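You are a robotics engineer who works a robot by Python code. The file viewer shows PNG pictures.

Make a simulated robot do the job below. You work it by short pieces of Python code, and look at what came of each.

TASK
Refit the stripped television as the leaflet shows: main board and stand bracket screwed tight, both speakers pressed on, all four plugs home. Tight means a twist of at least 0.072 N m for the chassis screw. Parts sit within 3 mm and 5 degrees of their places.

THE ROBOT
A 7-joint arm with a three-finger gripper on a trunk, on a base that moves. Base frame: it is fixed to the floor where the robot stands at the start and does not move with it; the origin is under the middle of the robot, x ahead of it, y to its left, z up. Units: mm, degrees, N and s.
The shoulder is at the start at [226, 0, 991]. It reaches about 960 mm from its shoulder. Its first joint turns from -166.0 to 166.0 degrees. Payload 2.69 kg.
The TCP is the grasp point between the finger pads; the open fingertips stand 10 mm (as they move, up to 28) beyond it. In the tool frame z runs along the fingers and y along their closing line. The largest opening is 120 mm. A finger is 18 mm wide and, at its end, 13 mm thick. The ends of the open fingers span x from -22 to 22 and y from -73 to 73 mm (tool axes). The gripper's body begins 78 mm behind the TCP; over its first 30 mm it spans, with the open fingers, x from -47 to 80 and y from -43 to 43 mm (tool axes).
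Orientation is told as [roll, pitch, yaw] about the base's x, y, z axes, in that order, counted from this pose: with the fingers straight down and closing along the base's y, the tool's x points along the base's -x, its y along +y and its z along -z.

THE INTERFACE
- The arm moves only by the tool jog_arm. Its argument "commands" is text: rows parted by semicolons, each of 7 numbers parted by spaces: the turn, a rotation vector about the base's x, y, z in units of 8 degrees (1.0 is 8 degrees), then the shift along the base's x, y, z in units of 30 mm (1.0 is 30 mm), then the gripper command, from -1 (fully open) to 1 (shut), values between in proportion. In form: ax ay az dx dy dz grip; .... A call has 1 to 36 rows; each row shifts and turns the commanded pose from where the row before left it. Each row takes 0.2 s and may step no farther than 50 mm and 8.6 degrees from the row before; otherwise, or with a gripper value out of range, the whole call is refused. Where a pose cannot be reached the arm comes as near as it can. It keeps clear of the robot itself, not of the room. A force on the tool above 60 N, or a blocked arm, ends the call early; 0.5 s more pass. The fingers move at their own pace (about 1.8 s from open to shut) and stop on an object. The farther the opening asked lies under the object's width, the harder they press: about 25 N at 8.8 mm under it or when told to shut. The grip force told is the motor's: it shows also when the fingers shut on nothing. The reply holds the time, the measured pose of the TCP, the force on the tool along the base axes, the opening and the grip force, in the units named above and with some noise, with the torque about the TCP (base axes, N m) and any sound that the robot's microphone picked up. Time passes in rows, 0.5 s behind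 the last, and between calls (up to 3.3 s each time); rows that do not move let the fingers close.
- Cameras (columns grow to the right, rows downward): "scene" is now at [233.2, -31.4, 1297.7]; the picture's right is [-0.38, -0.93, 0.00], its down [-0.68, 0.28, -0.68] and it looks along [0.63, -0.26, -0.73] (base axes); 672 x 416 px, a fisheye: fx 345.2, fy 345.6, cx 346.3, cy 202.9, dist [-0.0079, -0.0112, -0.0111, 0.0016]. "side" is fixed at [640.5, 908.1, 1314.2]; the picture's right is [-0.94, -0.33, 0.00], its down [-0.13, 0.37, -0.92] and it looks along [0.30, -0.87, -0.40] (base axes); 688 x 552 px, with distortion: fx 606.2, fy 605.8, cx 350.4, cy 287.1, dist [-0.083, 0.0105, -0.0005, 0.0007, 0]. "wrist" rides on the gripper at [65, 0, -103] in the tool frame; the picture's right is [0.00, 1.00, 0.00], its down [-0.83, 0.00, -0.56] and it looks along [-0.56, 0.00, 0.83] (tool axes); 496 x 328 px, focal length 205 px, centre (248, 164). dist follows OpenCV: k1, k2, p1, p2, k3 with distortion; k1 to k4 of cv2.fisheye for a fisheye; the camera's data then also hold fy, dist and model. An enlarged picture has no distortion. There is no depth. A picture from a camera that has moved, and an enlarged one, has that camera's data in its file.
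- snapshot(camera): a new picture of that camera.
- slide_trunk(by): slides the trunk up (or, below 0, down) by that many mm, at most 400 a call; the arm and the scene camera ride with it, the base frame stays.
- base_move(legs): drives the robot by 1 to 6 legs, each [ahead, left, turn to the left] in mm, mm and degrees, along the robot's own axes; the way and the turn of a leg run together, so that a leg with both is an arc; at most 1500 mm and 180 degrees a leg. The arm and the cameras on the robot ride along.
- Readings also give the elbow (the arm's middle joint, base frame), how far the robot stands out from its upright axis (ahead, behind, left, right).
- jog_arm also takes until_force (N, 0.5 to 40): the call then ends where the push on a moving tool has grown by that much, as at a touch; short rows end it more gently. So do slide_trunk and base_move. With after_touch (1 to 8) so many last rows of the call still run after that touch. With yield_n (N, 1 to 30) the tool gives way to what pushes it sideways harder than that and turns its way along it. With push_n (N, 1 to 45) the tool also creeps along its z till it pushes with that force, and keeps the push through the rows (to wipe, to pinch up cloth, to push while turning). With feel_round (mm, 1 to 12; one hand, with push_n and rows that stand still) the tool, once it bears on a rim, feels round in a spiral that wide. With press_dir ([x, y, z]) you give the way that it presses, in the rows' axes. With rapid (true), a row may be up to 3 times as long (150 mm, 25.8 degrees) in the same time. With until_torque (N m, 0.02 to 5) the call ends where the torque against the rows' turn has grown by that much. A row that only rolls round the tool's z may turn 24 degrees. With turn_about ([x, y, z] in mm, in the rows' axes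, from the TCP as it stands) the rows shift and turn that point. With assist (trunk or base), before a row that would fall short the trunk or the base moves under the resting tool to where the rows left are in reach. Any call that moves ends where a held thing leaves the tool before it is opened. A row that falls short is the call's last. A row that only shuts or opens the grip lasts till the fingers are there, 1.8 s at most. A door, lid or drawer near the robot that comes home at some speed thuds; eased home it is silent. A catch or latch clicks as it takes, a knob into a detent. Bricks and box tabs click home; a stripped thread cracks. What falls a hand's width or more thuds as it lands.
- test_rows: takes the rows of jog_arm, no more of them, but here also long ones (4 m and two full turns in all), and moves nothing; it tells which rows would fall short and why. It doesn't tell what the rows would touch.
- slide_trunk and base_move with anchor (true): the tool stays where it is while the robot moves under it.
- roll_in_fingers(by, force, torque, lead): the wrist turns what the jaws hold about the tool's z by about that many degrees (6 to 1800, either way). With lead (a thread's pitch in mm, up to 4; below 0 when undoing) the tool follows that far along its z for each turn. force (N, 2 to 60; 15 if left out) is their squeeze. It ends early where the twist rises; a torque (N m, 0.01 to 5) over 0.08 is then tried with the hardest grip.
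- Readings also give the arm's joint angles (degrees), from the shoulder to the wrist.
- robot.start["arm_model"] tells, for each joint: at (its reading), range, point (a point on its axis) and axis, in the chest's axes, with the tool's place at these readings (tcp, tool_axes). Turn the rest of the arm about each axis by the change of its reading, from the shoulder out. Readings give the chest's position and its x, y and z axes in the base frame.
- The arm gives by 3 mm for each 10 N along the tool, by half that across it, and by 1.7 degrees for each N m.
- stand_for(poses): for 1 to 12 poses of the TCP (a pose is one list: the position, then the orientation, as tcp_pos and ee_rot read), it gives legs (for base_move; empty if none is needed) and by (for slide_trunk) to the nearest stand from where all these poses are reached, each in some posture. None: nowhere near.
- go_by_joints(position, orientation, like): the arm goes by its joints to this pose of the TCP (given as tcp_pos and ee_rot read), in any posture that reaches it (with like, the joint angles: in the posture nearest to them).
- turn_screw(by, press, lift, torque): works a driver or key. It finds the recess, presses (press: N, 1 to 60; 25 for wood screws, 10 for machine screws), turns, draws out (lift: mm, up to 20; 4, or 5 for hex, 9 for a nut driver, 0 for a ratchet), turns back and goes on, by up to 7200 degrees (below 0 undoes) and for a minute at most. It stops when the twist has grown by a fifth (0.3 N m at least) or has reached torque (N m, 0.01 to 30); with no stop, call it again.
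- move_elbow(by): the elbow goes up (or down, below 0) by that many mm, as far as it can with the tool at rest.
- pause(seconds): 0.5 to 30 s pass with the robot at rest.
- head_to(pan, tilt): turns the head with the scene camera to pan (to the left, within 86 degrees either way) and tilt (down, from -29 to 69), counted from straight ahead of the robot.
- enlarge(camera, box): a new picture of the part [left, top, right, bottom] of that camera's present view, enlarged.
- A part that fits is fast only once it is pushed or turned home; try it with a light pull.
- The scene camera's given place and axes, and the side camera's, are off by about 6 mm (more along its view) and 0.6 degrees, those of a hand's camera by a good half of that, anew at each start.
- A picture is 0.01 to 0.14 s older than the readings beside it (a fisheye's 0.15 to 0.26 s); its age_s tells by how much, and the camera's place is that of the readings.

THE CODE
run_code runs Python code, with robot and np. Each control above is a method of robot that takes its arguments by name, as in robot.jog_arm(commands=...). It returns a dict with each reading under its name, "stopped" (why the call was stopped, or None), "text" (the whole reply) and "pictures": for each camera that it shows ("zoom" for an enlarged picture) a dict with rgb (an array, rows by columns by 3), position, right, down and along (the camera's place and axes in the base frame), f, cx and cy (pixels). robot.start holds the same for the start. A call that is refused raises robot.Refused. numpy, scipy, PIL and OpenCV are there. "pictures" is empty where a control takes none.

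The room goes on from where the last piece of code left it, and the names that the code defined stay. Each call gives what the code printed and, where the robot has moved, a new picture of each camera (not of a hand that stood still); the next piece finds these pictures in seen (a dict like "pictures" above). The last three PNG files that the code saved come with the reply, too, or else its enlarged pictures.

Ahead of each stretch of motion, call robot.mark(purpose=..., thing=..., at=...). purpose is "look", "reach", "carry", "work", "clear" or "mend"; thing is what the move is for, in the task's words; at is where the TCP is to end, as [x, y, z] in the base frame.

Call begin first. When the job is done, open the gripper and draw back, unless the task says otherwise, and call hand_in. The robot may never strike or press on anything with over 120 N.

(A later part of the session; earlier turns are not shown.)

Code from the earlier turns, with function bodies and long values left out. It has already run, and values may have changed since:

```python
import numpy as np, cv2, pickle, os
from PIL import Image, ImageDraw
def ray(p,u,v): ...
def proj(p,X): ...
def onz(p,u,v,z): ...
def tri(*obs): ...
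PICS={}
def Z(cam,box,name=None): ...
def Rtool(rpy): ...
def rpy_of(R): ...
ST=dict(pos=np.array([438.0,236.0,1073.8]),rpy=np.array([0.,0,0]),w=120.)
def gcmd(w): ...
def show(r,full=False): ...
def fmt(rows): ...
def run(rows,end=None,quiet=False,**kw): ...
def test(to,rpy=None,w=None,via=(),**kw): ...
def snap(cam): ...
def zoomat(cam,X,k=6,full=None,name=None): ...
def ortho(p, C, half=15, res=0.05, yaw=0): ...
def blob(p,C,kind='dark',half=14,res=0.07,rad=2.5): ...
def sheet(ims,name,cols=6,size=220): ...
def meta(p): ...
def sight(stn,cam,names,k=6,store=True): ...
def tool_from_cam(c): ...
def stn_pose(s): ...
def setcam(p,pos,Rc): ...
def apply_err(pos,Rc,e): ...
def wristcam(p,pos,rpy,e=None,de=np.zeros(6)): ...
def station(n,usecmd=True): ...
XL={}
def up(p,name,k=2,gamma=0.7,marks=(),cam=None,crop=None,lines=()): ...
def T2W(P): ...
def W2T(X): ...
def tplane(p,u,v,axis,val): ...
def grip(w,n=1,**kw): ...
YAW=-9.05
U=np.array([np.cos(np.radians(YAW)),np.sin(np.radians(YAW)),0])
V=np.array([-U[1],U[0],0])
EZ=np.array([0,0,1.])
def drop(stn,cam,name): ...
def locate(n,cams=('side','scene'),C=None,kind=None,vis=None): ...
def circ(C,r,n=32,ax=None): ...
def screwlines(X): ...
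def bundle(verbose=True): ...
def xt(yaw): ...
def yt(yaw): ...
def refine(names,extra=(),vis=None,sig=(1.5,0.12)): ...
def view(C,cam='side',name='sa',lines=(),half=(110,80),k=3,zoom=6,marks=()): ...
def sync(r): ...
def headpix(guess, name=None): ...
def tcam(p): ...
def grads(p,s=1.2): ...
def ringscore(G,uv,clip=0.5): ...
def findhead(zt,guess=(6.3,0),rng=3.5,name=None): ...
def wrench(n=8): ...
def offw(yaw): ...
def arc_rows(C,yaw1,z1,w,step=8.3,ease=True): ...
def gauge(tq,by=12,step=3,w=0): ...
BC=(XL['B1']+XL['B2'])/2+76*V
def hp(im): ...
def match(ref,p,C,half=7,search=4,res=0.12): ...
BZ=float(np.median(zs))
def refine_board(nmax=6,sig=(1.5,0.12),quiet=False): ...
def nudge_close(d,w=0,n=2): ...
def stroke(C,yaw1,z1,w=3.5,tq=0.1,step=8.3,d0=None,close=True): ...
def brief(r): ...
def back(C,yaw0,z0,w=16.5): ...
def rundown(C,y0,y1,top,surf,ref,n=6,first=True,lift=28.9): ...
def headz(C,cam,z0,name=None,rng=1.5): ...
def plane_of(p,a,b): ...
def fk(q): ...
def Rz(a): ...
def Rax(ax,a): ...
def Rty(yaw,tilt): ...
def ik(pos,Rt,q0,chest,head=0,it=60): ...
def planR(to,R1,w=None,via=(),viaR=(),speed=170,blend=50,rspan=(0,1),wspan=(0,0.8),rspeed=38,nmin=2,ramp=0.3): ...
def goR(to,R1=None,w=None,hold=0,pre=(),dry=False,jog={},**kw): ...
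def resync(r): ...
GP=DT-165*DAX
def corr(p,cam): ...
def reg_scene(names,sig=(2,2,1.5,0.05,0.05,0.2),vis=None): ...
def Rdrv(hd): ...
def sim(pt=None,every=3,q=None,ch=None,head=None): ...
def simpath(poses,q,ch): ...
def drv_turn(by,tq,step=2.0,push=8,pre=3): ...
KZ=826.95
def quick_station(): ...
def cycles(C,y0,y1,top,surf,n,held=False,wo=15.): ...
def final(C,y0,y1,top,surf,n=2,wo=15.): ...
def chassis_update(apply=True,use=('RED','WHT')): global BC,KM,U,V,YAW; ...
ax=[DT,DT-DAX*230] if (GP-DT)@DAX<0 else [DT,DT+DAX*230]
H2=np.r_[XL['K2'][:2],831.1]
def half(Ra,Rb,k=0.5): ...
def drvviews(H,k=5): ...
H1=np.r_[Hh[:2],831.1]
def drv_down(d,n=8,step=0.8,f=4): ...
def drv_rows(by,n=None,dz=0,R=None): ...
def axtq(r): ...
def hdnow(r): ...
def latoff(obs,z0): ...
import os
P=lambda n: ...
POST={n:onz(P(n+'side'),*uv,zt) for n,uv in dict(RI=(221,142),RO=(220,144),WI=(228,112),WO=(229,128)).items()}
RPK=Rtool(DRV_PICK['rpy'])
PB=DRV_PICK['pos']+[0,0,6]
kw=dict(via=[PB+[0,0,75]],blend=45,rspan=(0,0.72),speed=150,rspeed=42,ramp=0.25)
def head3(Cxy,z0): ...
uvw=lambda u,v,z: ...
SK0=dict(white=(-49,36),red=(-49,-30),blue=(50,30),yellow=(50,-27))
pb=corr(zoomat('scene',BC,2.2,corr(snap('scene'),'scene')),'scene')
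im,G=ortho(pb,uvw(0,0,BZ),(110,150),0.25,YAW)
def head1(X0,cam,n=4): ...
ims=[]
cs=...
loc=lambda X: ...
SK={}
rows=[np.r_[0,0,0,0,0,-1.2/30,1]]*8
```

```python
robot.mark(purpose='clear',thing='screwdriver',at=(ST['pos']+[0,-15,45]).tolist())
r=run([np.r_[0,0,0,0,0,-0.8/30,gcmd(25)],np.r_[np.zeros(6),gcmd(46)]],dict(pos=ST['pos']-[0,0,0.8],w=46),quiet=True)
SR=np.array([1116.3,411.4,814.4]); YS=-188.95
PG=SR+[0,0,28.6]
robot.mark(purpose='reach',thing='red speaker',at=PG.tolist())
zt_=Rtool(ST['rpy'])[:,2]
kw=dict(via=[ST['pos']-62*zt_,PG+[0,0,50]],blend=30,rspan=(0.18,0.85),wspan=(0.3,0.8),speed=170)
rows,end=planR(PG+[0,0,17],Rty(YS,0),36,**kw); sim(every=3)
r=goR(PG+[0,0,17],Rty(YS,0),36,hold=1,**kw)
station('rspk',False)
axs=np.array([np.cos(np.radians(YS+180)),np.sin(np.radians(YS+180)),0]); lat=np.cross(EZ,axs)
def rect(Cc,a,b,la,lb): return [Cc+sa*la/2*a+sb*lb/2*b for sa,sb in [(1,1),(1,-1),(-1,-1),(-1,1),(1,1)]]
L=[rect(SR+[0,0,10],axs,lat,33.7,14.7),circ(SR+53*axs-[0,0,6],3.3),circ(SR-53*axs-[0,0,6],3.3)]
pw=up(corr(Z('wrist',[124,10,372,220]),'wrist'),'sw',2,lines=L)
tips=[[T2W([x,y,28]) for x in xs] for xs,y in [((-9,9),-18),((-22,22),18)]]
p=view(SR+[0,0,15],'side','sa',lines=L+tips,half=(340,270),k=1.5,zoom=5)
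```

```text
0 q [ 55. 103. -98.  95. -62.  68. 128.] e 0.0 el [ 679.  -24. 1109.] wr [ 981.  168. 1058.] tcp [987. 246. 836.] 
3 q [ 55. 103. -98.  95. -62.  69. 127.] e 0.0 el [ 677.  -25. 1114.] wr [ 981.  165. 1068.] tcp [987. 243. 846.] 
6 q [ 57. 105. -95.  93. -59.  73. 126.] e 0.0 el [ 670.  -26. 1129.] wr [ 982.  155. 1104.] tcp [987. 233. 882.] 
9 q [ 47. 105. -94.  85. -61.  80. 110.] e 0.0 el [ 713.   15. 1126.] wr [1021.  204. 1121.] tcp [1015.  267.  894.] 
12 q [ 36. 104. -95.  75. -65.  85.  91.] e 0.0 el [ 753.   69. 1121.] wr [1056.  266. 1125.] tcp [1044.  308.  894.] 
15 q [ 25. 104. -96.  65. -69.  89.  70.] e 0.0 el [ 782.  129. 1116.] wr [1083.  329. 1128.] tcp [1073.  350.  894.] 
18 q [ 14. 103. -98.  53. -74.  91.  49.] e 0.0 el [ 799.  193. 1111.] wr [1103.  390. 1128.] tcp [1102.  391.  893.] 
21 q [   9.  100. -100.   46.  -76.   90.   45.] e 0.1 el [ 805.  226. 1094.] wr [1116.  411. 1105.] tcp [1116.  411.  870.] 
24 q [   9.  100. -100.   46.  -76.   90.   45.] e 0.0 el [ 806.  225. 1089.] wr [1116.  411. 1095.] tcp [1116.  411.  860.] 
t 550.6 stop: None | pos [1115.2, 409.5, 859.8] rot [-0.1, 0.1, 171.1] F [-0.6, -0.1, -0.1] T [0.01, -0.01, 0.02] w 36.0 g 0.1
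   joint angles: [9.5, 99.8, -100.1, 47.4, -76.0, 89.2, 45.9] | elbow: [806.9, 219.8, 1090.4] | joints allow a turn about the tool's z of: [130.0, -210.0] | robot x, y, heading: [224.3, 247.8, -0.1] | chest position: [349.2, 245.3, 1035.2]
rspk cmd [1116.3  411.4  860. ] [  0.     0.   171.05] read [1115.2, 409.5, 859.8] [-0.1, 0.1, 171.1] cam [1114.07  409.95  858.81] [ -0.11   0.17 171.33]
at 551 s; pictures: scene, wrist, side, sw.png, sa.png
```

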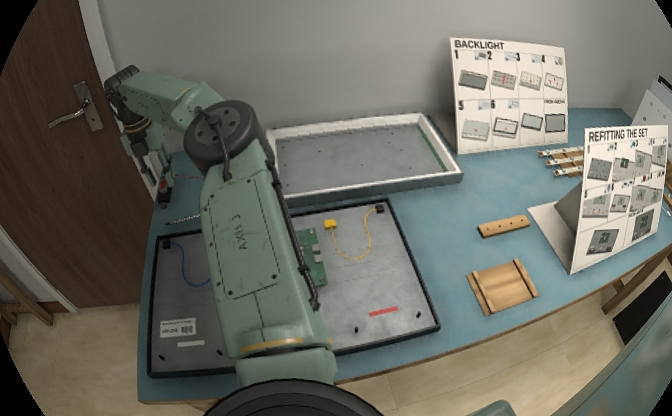

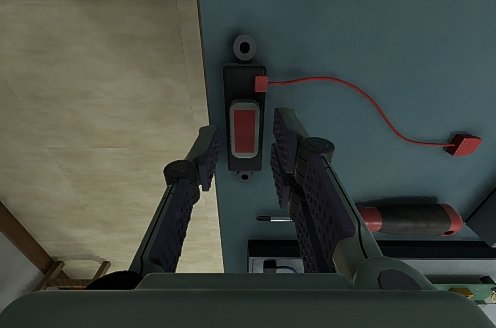

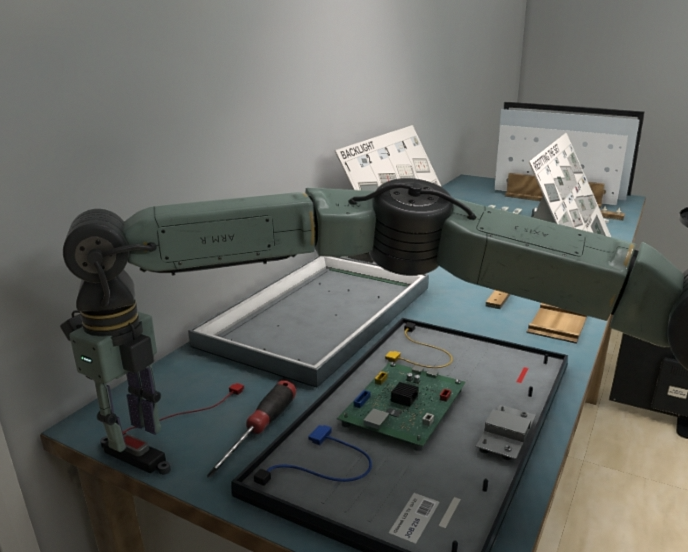

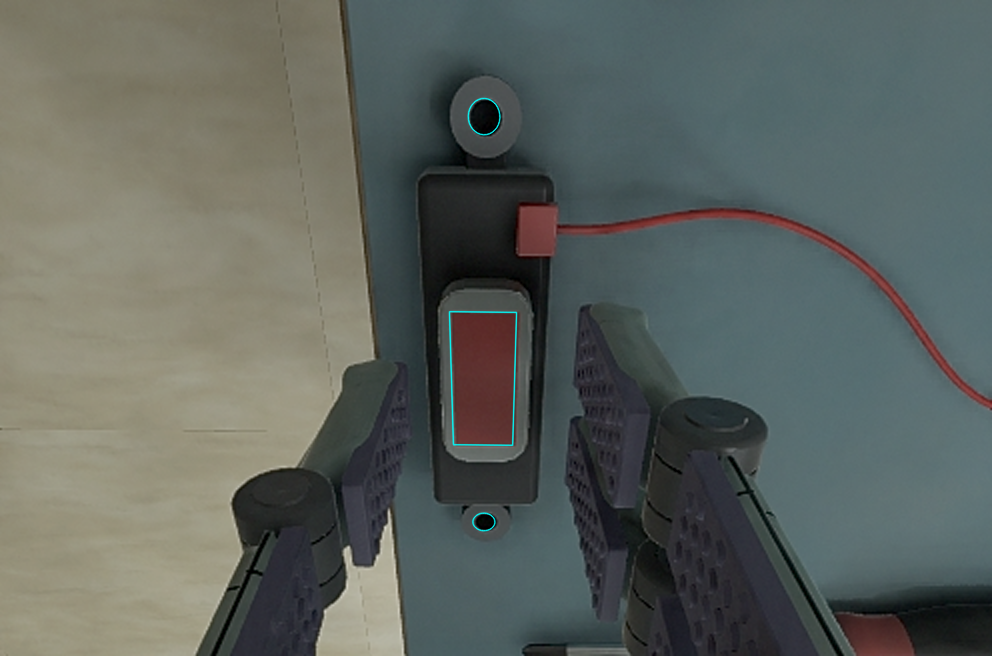

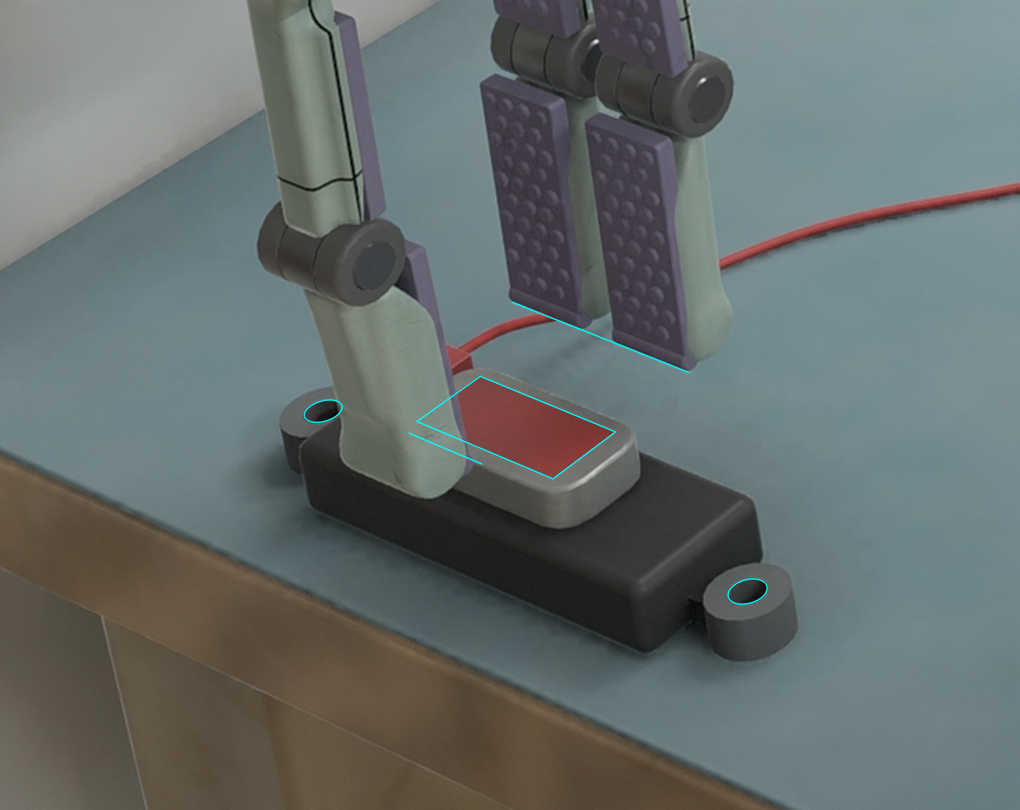

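```python
cur=T2W([0,0,0]); print(cur, W2T(SR))
ST['pos']=0.7*cur+0.3*ST['pos']
r=goR(PG,Rty(YS,0),31,speed=60)
r=grip(10,2)
quick_station(); print(T2W([0,0,0]),W2T(SR))
def spk_in_tool(zg=34.6,name='vis.png'):
    c=tcam(snap('wrist')); out=[]; ims=[]
    for sx in (53,-53):
        u,v=proj(c,[sx,0,zg]); p=tcam(Z('wrist',[u-41,max(v-27,0),u+42,max(v-27,0)+55])); G=grads(p)
        sc=lambda x,y,z: ringscore(G,proj(p,circ([x,y,z],3.3,48)[:-1]))+ringscore(G,proj(p,circ([x,y,z],7.45,48)[:-1]))
        b=max((sc(x,y,zg),x,y) for x in sx+np.arange(-4,4.01,.25) for y in np.arange(-3,3.01,.25))
        b=max((sc(x,y,zg),x,y) for x in b[1]+np.arange(-.2,.21,.05) for y in b[2]+np.arange(-.2,.21,.05))
        out.append(ray(p,*proj(p,[b[1],b[2],zg])))
        im=(255*(p['rgb']/255.)**0.6).astype(np.uint8)
        for rr in (3.3,7.45): cv2.polylines(im,[np.round((proj(p,circ([b[1],b[2],zg],rr))-.5)*16).astype(np.int32)],False,(0,255,255),1,cv2.LINE_AA,4)
        ims.append(im[:320,:490]); print('score',round(b[0],2))
    Image.fromarray(np.hstack(ims)).save(name)
    at=lambda z:[o+d*(z-o[2])/d[2] for o,d in out]
    zs=np.arange(zg-4,zg+4,.02); z=zs[np.argmin([abs(np.linalg.norm(np.subtract(*at(z)))-106.1) for z in zs])]
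    return np.array(at(z))
GT=spk_in_tool(); print(GT, W2T(SR+53.05*axs-[0,0,6]),W2T(SR-53.05*axs-[0,0,6]))
p=view(SR+[0,0,15],'side','sa',lines=L,half=(340,270),k=1.5,zoom=5)
```

```text
[1114.63  409.73  859.31] [ 1.29 -1.82 44.91]
t 551.4 stop: None | pos [1116.2, 410.3, 842.2] rot [-0.1, 0.1, 171.1] F [-0.9, -0.3, 0.3] T [-0.02, -0.02, -0.01] w 30.9 g 0.1
   joint angles: [9.3, 98.5, -100.6, 47.2, -76.5, 88.0, 45.8] | elbow: [809.6, 222.1, 1079.3] | joints allow a turn about the tool's z of: [130.0, -210.0] | robot x, y, heading: [224.3, 247.8, -0.1] | chest position: [349.2, 245.3, 1035.2]
t 552.6 stop: None | pos [1115.6, 411.0, 843.4] rot [-0.1, 0.1, 171.1] F [0.6, -0.5, 3.2] T [0.0, 0.18, 0.06] w 21.0 g 24.8
   mean force: [-0.33, -0.05, 1.83] | joint angles: [9.3, 98.6, -100.6, 47.3, -76.5, 88.0, 45.9] | elbow: [808.3, 220.4, 1082.8] | joints allow a turn about the tool's z of: [130.0, -210.0] | robot x, y, heading: [224.3, 247.8, -0.1] | chest position: [349.0, 245.2, 1035.3]
[1115.54  410.36  843.46] [ 0.53 -1.09 29.06]
score 0.95
score 0.88
[[ 52.7   -0.05  35.76]
 [-53.4   -0.05  35.76]] [53.56 -0.99 35.18] [-52.54  -1.16  34.95]
at 553 s; pictures: scene, wrist, side, vis.png, sa.png
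```

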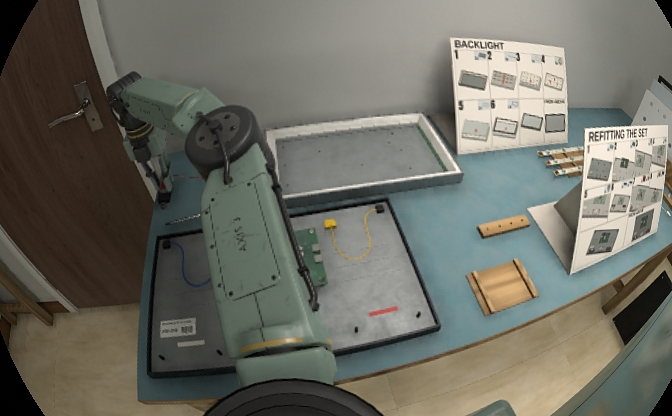

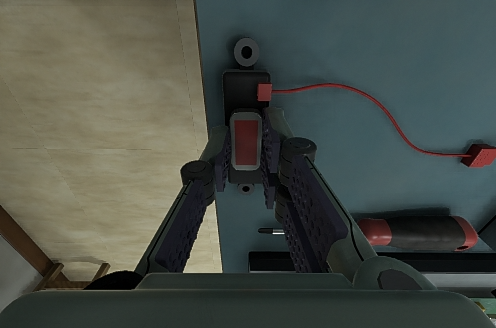

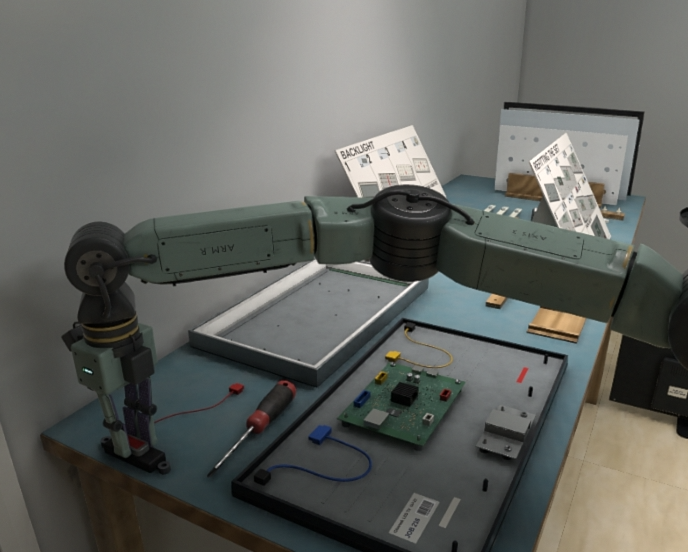

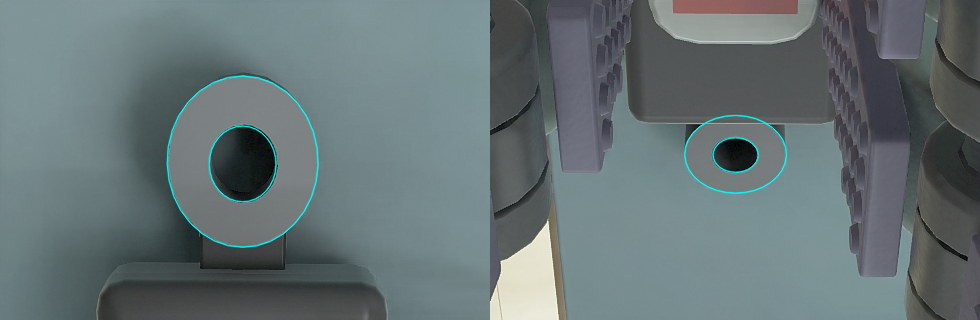

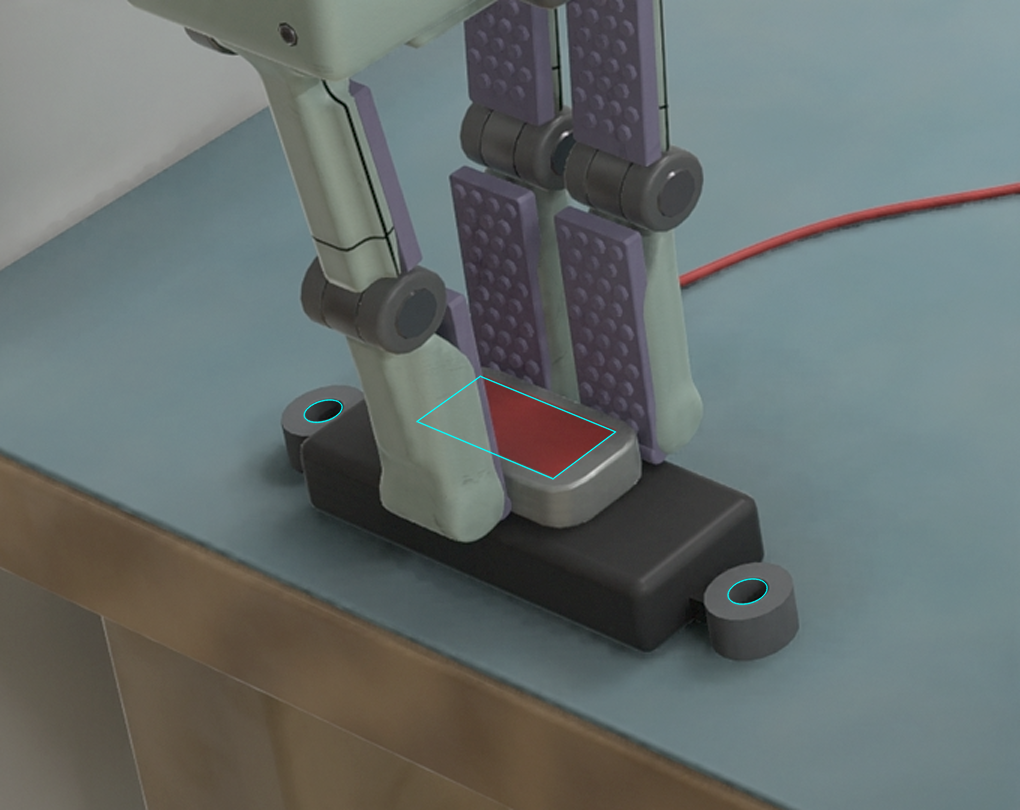

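```python
RC=(POST['RI']+POST['RO'])/2; WC=(POST['WI']+POST['WO'])/2
robot.mark(purpose='carry',thing='red speaker',at=[RC[0],RC[1],858.5])
YP=YAW-90
ST['pos']=np.array([1115.7,410.6,843.0])
kw=dict(via=[[1113,404,925],[1085,325,1040]],blend=60,rspan=(0.45,1),speed=170)
rows,end=planR([1020,262,1092],Rty(YP,0),10,**kw); sim(every=3)
r=goR([1020,262,1092],Rty(YP,0),10,hold=2,**kw)
quick_station()
view(T2W([0,0,120]),'side','sa',half=(340,270),k=1.5,zoom=3);
```

```text
0 q [   9.   99. -101.   47.  -77.   88.   46.] e 0.0 el [ 807.  222. 1082.] wr [1116.  411. 1078.] tcp [1116.  411.  843.] 
3 q [   9.   99. -100.   47.  -76.   89.   46.] e 0.0 el [ 806.  222. 1085.] wr [1115.  410. 1085.] tcp [1115.  410.  849.] 
6 q [   9.  101. -100.   47.  -75.   91.   45.] e 0.1 el [ 804.  222. 1098.] wr [1114.  408. 1111.] tcp [1115.  408.  875.] 
9 q [ 10. 104. -98.  46. -74.  94.  45.] e 0.2 el [ 800.  217. 1118.] wr [1111.  399. 1151.] tcp [1111.  399.  915.] 
12 q [ 12. 107. -97.  47. -73.  97.  44.] e 0.2 el [ 793.  206. 1138.] wr [1105.  382. 1191.] tcp [1105.  382.  955.] 
15 q [ 15. 110. -95.  49. -71.  99.  35.] e 0.2 el [ 785.  188. 1157.] wr [1097.  358. 1227.] tcp [1097.  358.  991.] 
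18 q [ 19. 113. -92.  51. -71. 102.  12.] e 0.2 el [ 775.  168. 1172.] wr [1084.  333. 1261.] tcp [1084.  333. 1025.] 
21 q [ 25. 115. -88.  56. -70. 105.  -9.] e 0.3 el [ 760.  140. 1186.] wr [1064.  307. 1289.] tcp [1065.  306. 1054.] 
24 q [ 31. 116. -84.  62. -69. 107. -29.] e 0.2 el [ 743.  110. 1196.] wr [1040.  282. 1311.] tcp [1040.  282. 1076.] 
27 q [ 35. 117. -81.  65. -68. 108. -41.] e 0.1 el [ 732.   92. 1201.] wr [1024.  266. 1324.] tcp [1024.  266. 1089.] 
30 q [ 35. 117. -81.  66. -68. 108. -44.] e 0.0 el [ 729.   88. 1202.] wr [1020.  262. 1327.] tcp [1020.  262. 1092.] 
t 559.1 stop: None | pos [1021.2, 262.3, 1092.4] rot [0.1, -0.2, -99.3] F [0.6, 0.1, -0.7] T [0.05, 0.03, 0.01] w 21.0 g 25.5
   mean force: [-0.2, 0.33, -0.72] | joint angles: [35.0, 115.8, -79.3, 65.8, -69.8, 109.4, -44.1] | elbow: [734.5, 90.3, 1200.4] | joints allow a turn about the tool's z of: [220.0, -130.0] | robot x, y, heading: [224.3, 247.8, -0.1] | chest position: [349.2, 245.3, 1035.2]
at 560 s; pictures: scene, wrist, side, sa.png
```

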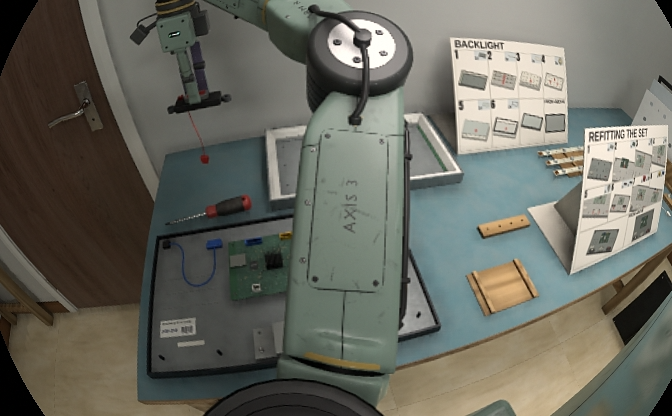

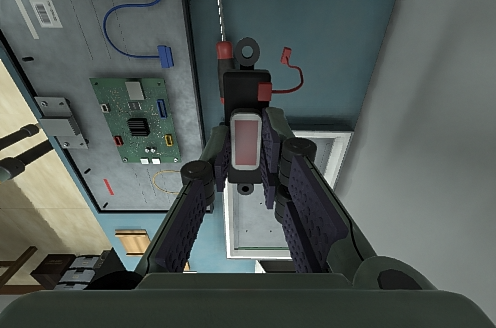

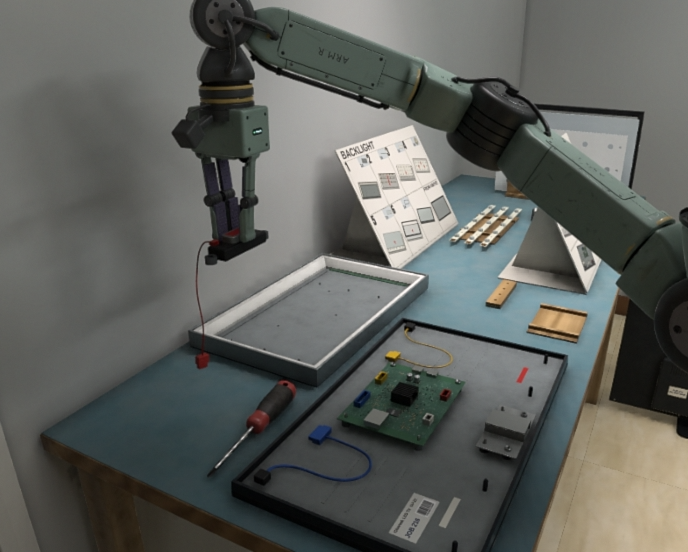

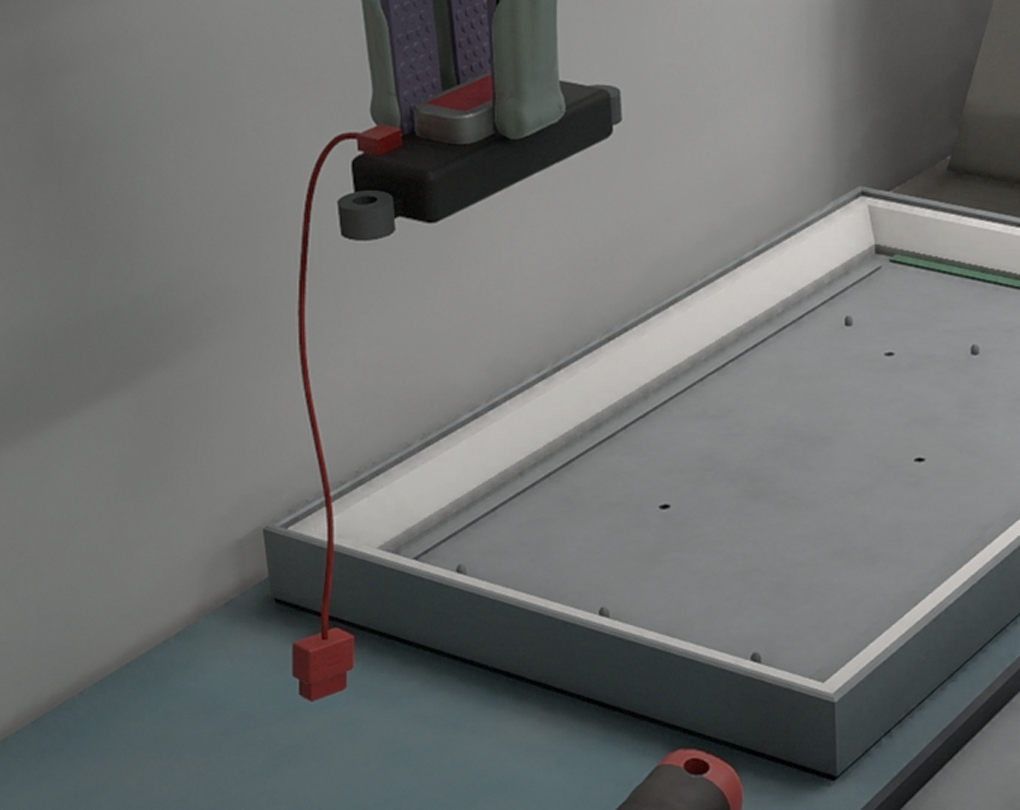

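```python
pw=corr(snap('wrist'),'wrist'); X,res=tri((PICS['sa'],323,692),(pw,285,56)); print(X,res,W2T(X))
r=robot.base_move(legs=[[-150,-205,0]]); show(r); resync(r); ST['w']=10
reg_scene(['RED','WHT'])
station('rs2',False); refine_board()
pw=corr(snap('wrist'),'wrist'); up(pw,'sw',2)
GT=spk_in_tool(35.6); print(GT)
pb=corr(zoomat('side',uvw(0,-160,816),3.5,corr(snap('side'),'side')),'side')
im,G=ortho(pb,uvw(-20,-150,817),(130,110),0.3,YAW); Image.fromarray((255*(im/255.)**0.7).astype(np.uint8)).save('o.png')
```

```text
[1080.64  286.37  874.05] [2.03, 2.03] [ 33.84  54.69 218.52]
t 562.6 stop: None | pos [866.1, 70.4, 1092.7] rot [0.1, -0.2, -98.6] F [-0.1, 0.2, 0.0] T [-0.02, -0.02, 0.04] w 21.0 g 24.8
   joint angles: [34.9, 115.8, -79.3, 65.8, -69.8, 109.4, -44.0] | elbow: [577.3, -104.8, 1196.6] | robot x, y, heading: [66.3, 44.1, 0.3] | chest position: [194.3, 43.5, 1035.9]
scene reg [ 0.26  0.54 -0.37  0.    0.   -0.01] res [-0.  0.  0. -0.]
rs2 cmd [ 866.1   70.4 1092.7] [  0.1  -0.2 -98.6] read [866.1, 70.4, 1092.7] [0.1, -0.2, -98.6] cam [ 866.69   67.85 1091.04] [  0.08  -0.13 -98.42]
refined 3 pos [ 866.89   68.38 1093.16] de [ 0.49 -0.75  1.29 -0.01  0.01  0.  ] rms 0.03
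score 0.95
score 0.92
[[ 52.77   0.3   35.4 ]
 [-53.33  -0.6   35.4 ]]
at 564 s; pictures: scene, wrist, side, sw.png, vis.png, o.png
```

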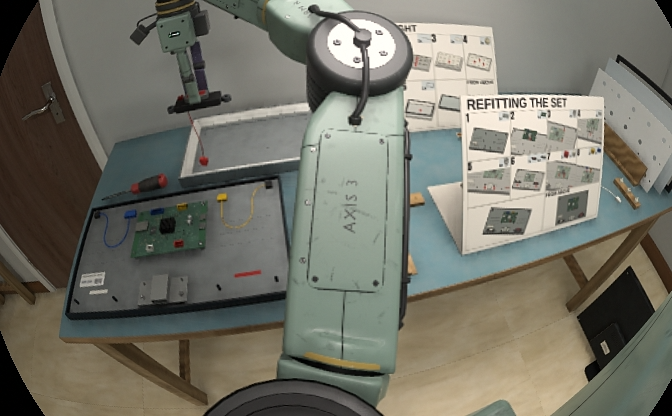

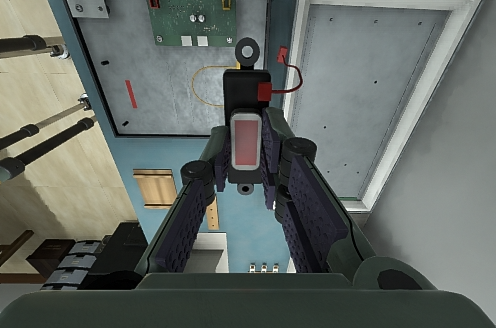

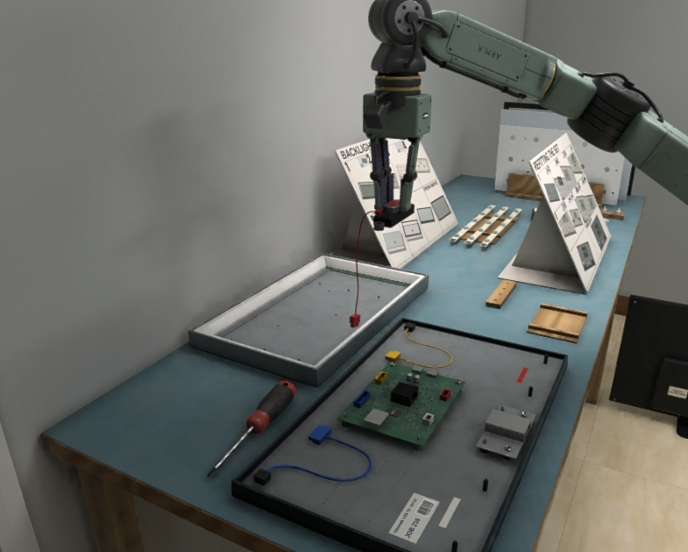

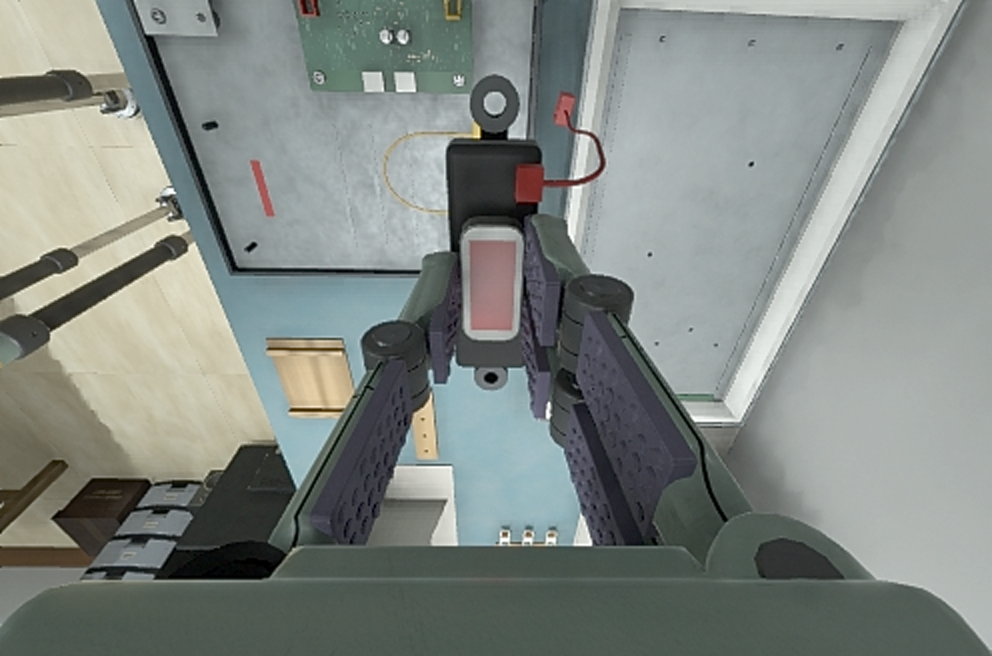

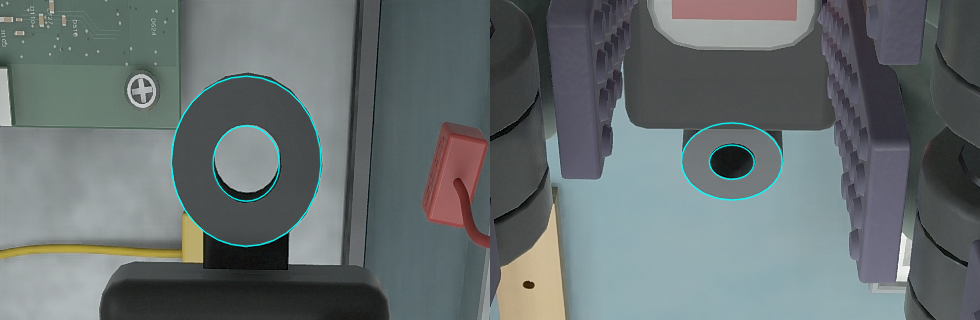

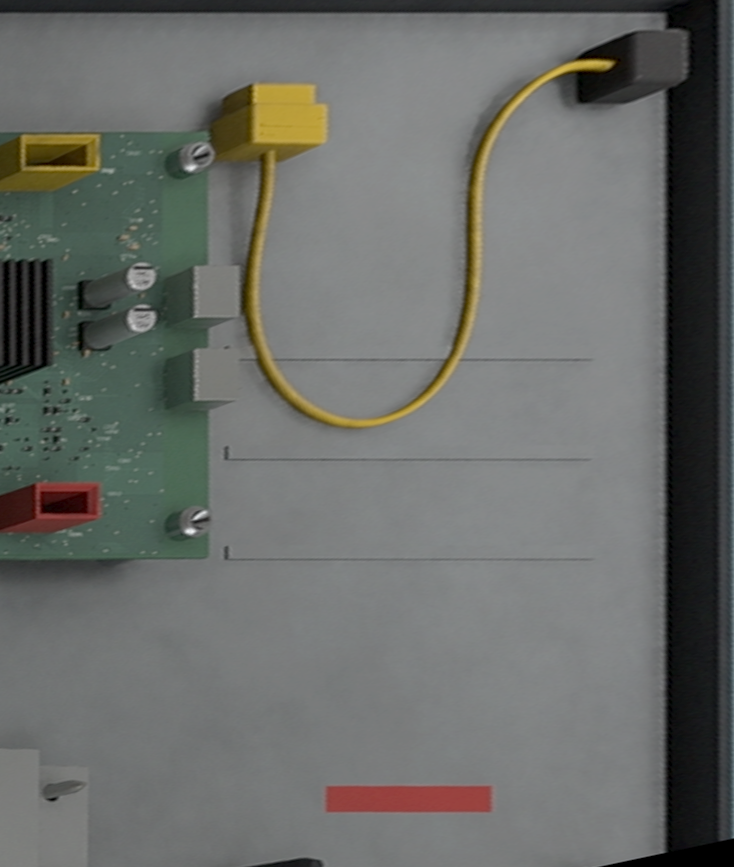

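```python
def spk_pose(GT,Pa,Pb,h):
    # tool pose that puts grommets GT[0],GT[1] over posts Pa,Pb with the speaker's underside h above the floor
    a=Rty(0,0)@(GT[0]-GT[1]); b=Pa-Pb; yaw=np.degrees(np.arctan2(b[1],b[0])-np.arctan2(a[1],a[0])); yaw=(yaw+280)%360-280
    R=Rty(yaw,0); return np.r_[((Pa+Pb)/2)[:2],815.3+8+h]-R@GT.mean(0),R,yaw
PH,RH,yw=spk_pose(GT,POST['RI'],POST['RO'],19); print(PH,yw,loc(PH))
ST['pos']=T2W([0,0,0]); ST['rpy']=np.array([0.1,-0.17,-98.5])
kw=dict(via=[uvw(0,-181,1062),uvw(-12,-182,1028),uvw(-103,-175,975),PH+[0,0,35]],blend=30,speed=110,ramp=0.2)
r=goR(PH,RH,10,hold=1,**kw)
def spk_check(Pa,Pb,zg=35.4):
    quick_station(); refine_board(); G=spk_in_tool(zg); W=np.array([T2W(g) for g in G])
    print('G',G.round(2).tolist()); print('off',[(w-p_).round(2) for w,p_ in zip(W,(Pa,Pb))],'h',(W[:,2]-823.3).round(2)); return G,W
GT,W=spk_check(POST['RI'],POST['RO'])
view(RC+[0,0,5],'side','sa',half=(200,200),k=2.5,zoom=6,lines=[[POST[n],POST[n]+[0,0,W[0][2]-830.85]] for n in ('RI','RO')])
view(RC+[0,0,5],'scene','sb',half=(330,200),k=2,zoom=4,lines=[[POST[n],POST[n]+[0,0,W[0][2]-830.85]] for n in ('RI','RO')]);
```

```text
[630.9   63.92 877.7 ] -98.55685793531214 [-152.86 -165.53  877.7 ]
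t 568.4 stop: None | pos [629.7, 65.4, 878.2] rot [0.2, -0.2, -98.6] F [-0.4, 0.3, 0.0] T [-0.01, 0.03, 0.02] w 21.0 g 25.7
   joint angles: [66.1, 102.7, -81.0, 134.3, -74.8, 87.6, -11.9] | elbow: [471.4, -260.4, 1118.5] | joints allow a turn about the tool's z of: [140.0, -160.0] | robot x, y, heading: [65.9, 43.7, 0.3] | chest position: [193.7, 43.0, 1035.2]
no patch
score 0.86
score 0.91
G [[52.69, 0.4, 35.52], [-53.4, -0.45, 35.52]]
off [array([-1.47,  0.49, 11.7 ]), array([-1.27,  0.59, 11.97])] h [19.25 19.52]
at 569 s; pictures: scene, wrist, side, vis.png, sa.png, sb.png
```

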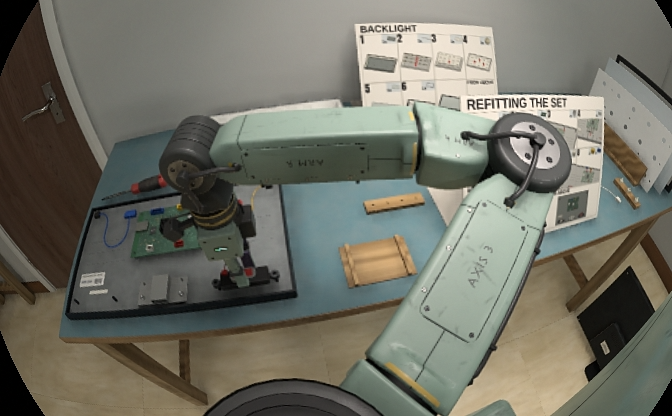

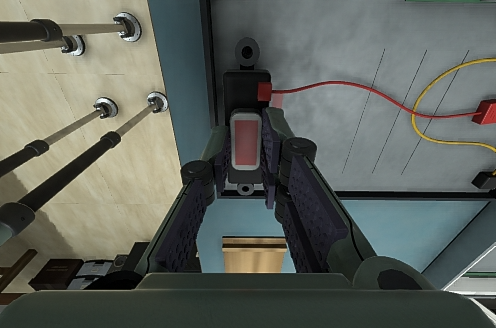

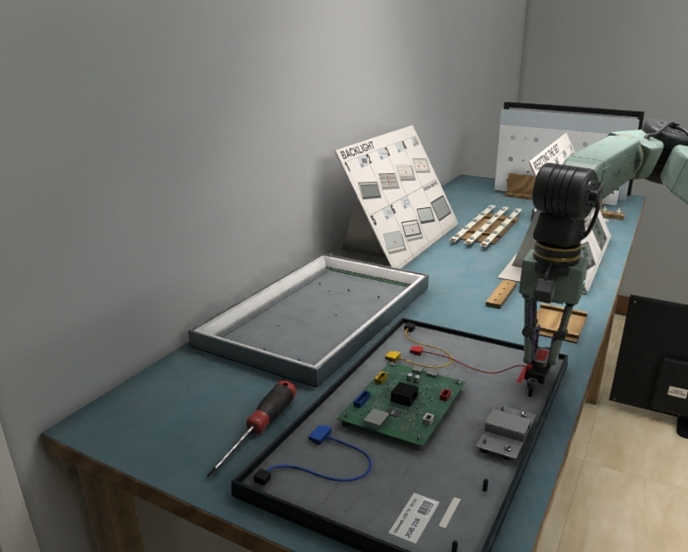

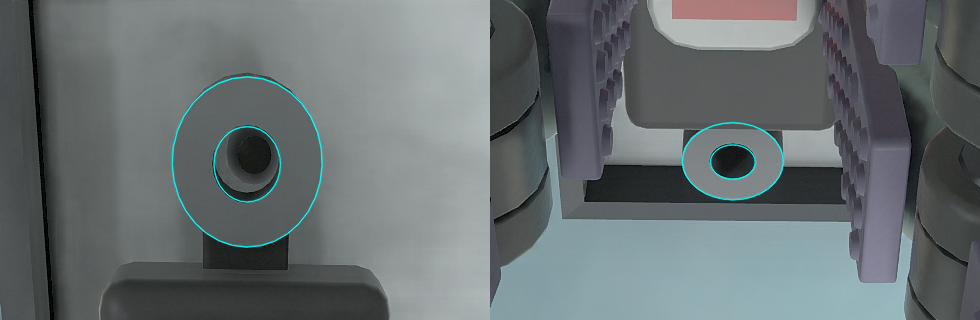

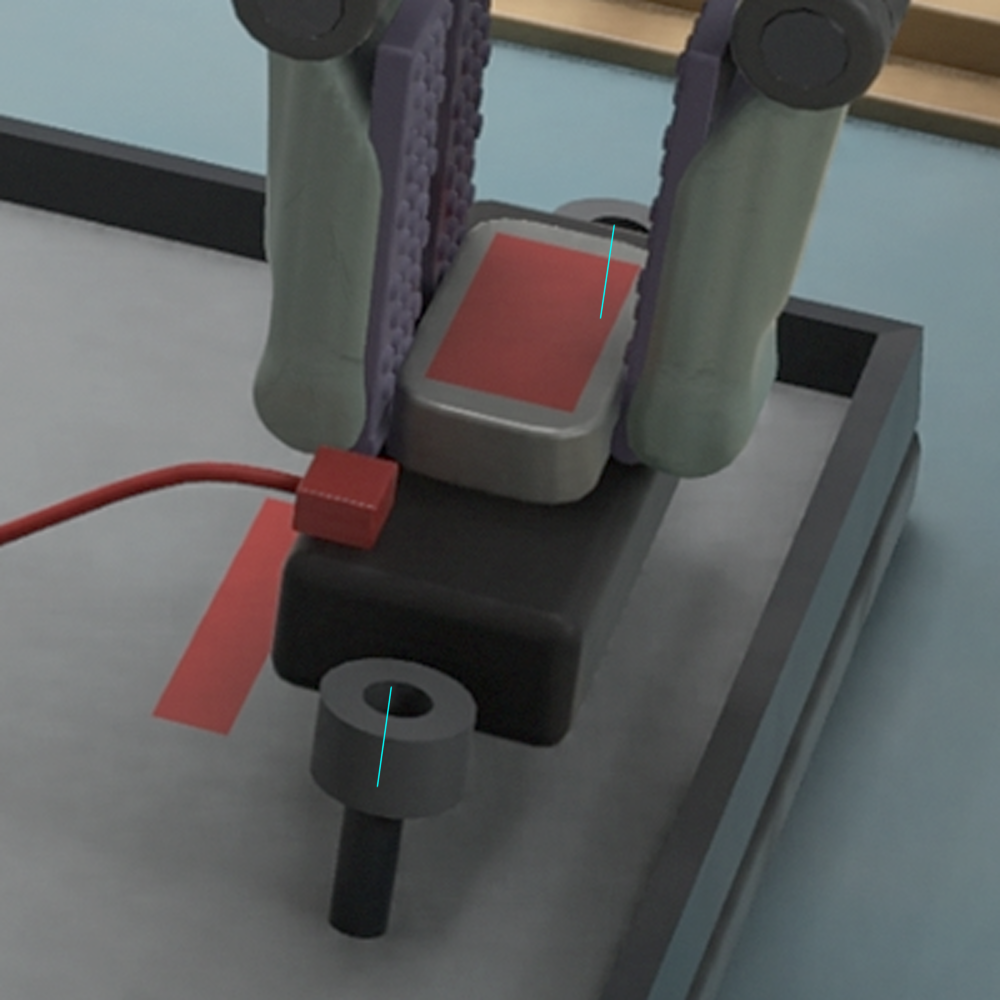

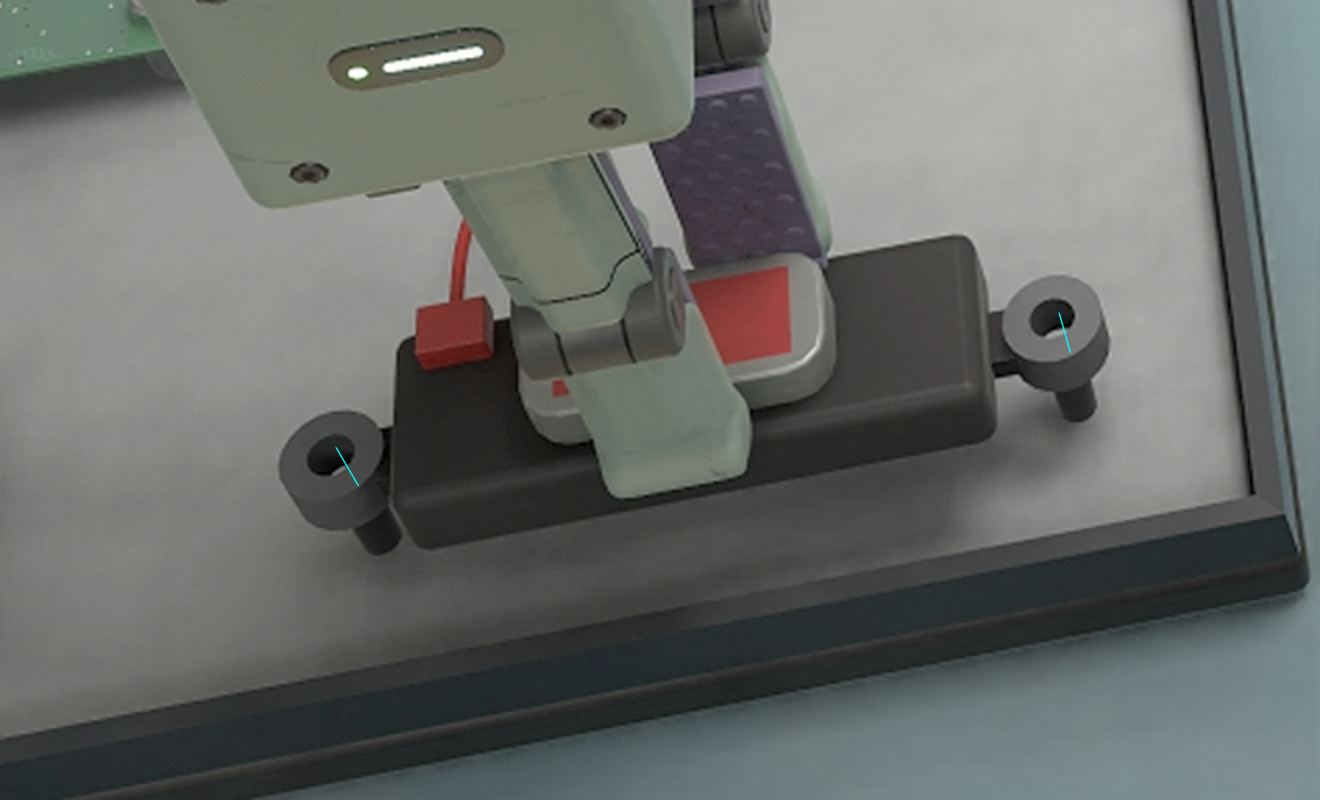

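```python
X,res=tri((PICS['sa'],398,699),(PICS['sb'],331,456)); print(X-POST['RI'],res,onz(PICS['sb'],1052,318,X[2])-POST['RO'])
robot.mark(purpose='work',thing='red speaker',at=[RC[0],RC[1],858.6])
def down(d,dist,step=1.5,f=6,first=1.0,**kw):
    g=gcmd(ST['w']); n=int(np.ceil((dist-first)/step))
    rows=[np.r_[0,0,0,np.array([d[0],d[1],-first])/30,g]]+[np.r_[0,0,0,0,0,-(dist-first)/n/30,g]]*n
    return run(rows,dict(pos=ST['pos']+sum(x[3:6] for x in rows)*30),until_force=f,**kw)
r=down([0.55,-0.6],21,step=1.6,f=6); print(r['text'][-300:])
GT2,W=spk_check(POST['RI'],POST['RO'])
view(RC+[0,0,-5],'side','sa',half=(200,200),k=2,zoom=6)
view(RC+[0,0,-5],'scene','sb',half=(330,200),k=1.5,zoom=4);
```

```text
[-0.78  0.99 11.04] [0.01, 0.01] [-0.05  1.23 11.04]
t 571.9 stop: stopped in row 14: the force on the tool changed by as much as was asked; the commanded pose now lies on the row's line, as far along as the tool got | pos [631.1, 64.7, 860.2] rot [-0.1, 0.1, -98.7] F [-3.7, 1.5, -2.4] T [0.16, 0.02, -0.07] w 21.0 g 24.6
   joint angles: [66.0, 101.6, -83.7, 134.7, -77.3, 86.2, -11.7] | elbow: [473.1, -261.0, 1109.4] | joints allow a turn about the tool's z of: [190.0, -160.0] | robot x, y, heading: [65.9, 43.6, 0.3] | chest position: [193.6, 43.0, 1035.1] | heard: snap | stopped in row 14: the force on the tool changed by as much as was asked; the commanded pose now lies on the row's line, as far along as the tool got
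.6, 43.0, 1035.1]
chest axes: [[0.9999, 0.0105, 0.0001], [-0.0105, 0.9999, -0.0001], [-0.0001, 0.0001, 1.0]]
head pan, tilt: [-22.1, 47.3]
heard: snap
stopped in row 14: the force on the tool changed by as much as was asked; the commanded pose now lies on the row's line, as far along as the tool got
no patch
score 0.77
score 0.77
G [[52.73, 0.25, 35.66], [-53.37, -0.6, 35.66]]
off [array([ 0.07,  0.4 , -6.18]), array([ 0.08,  0.52, -6.41])] h [1.37 1.14]
at 572 s; pictures: scene, wrist, side, vis.png, sa.png, sb.png
```

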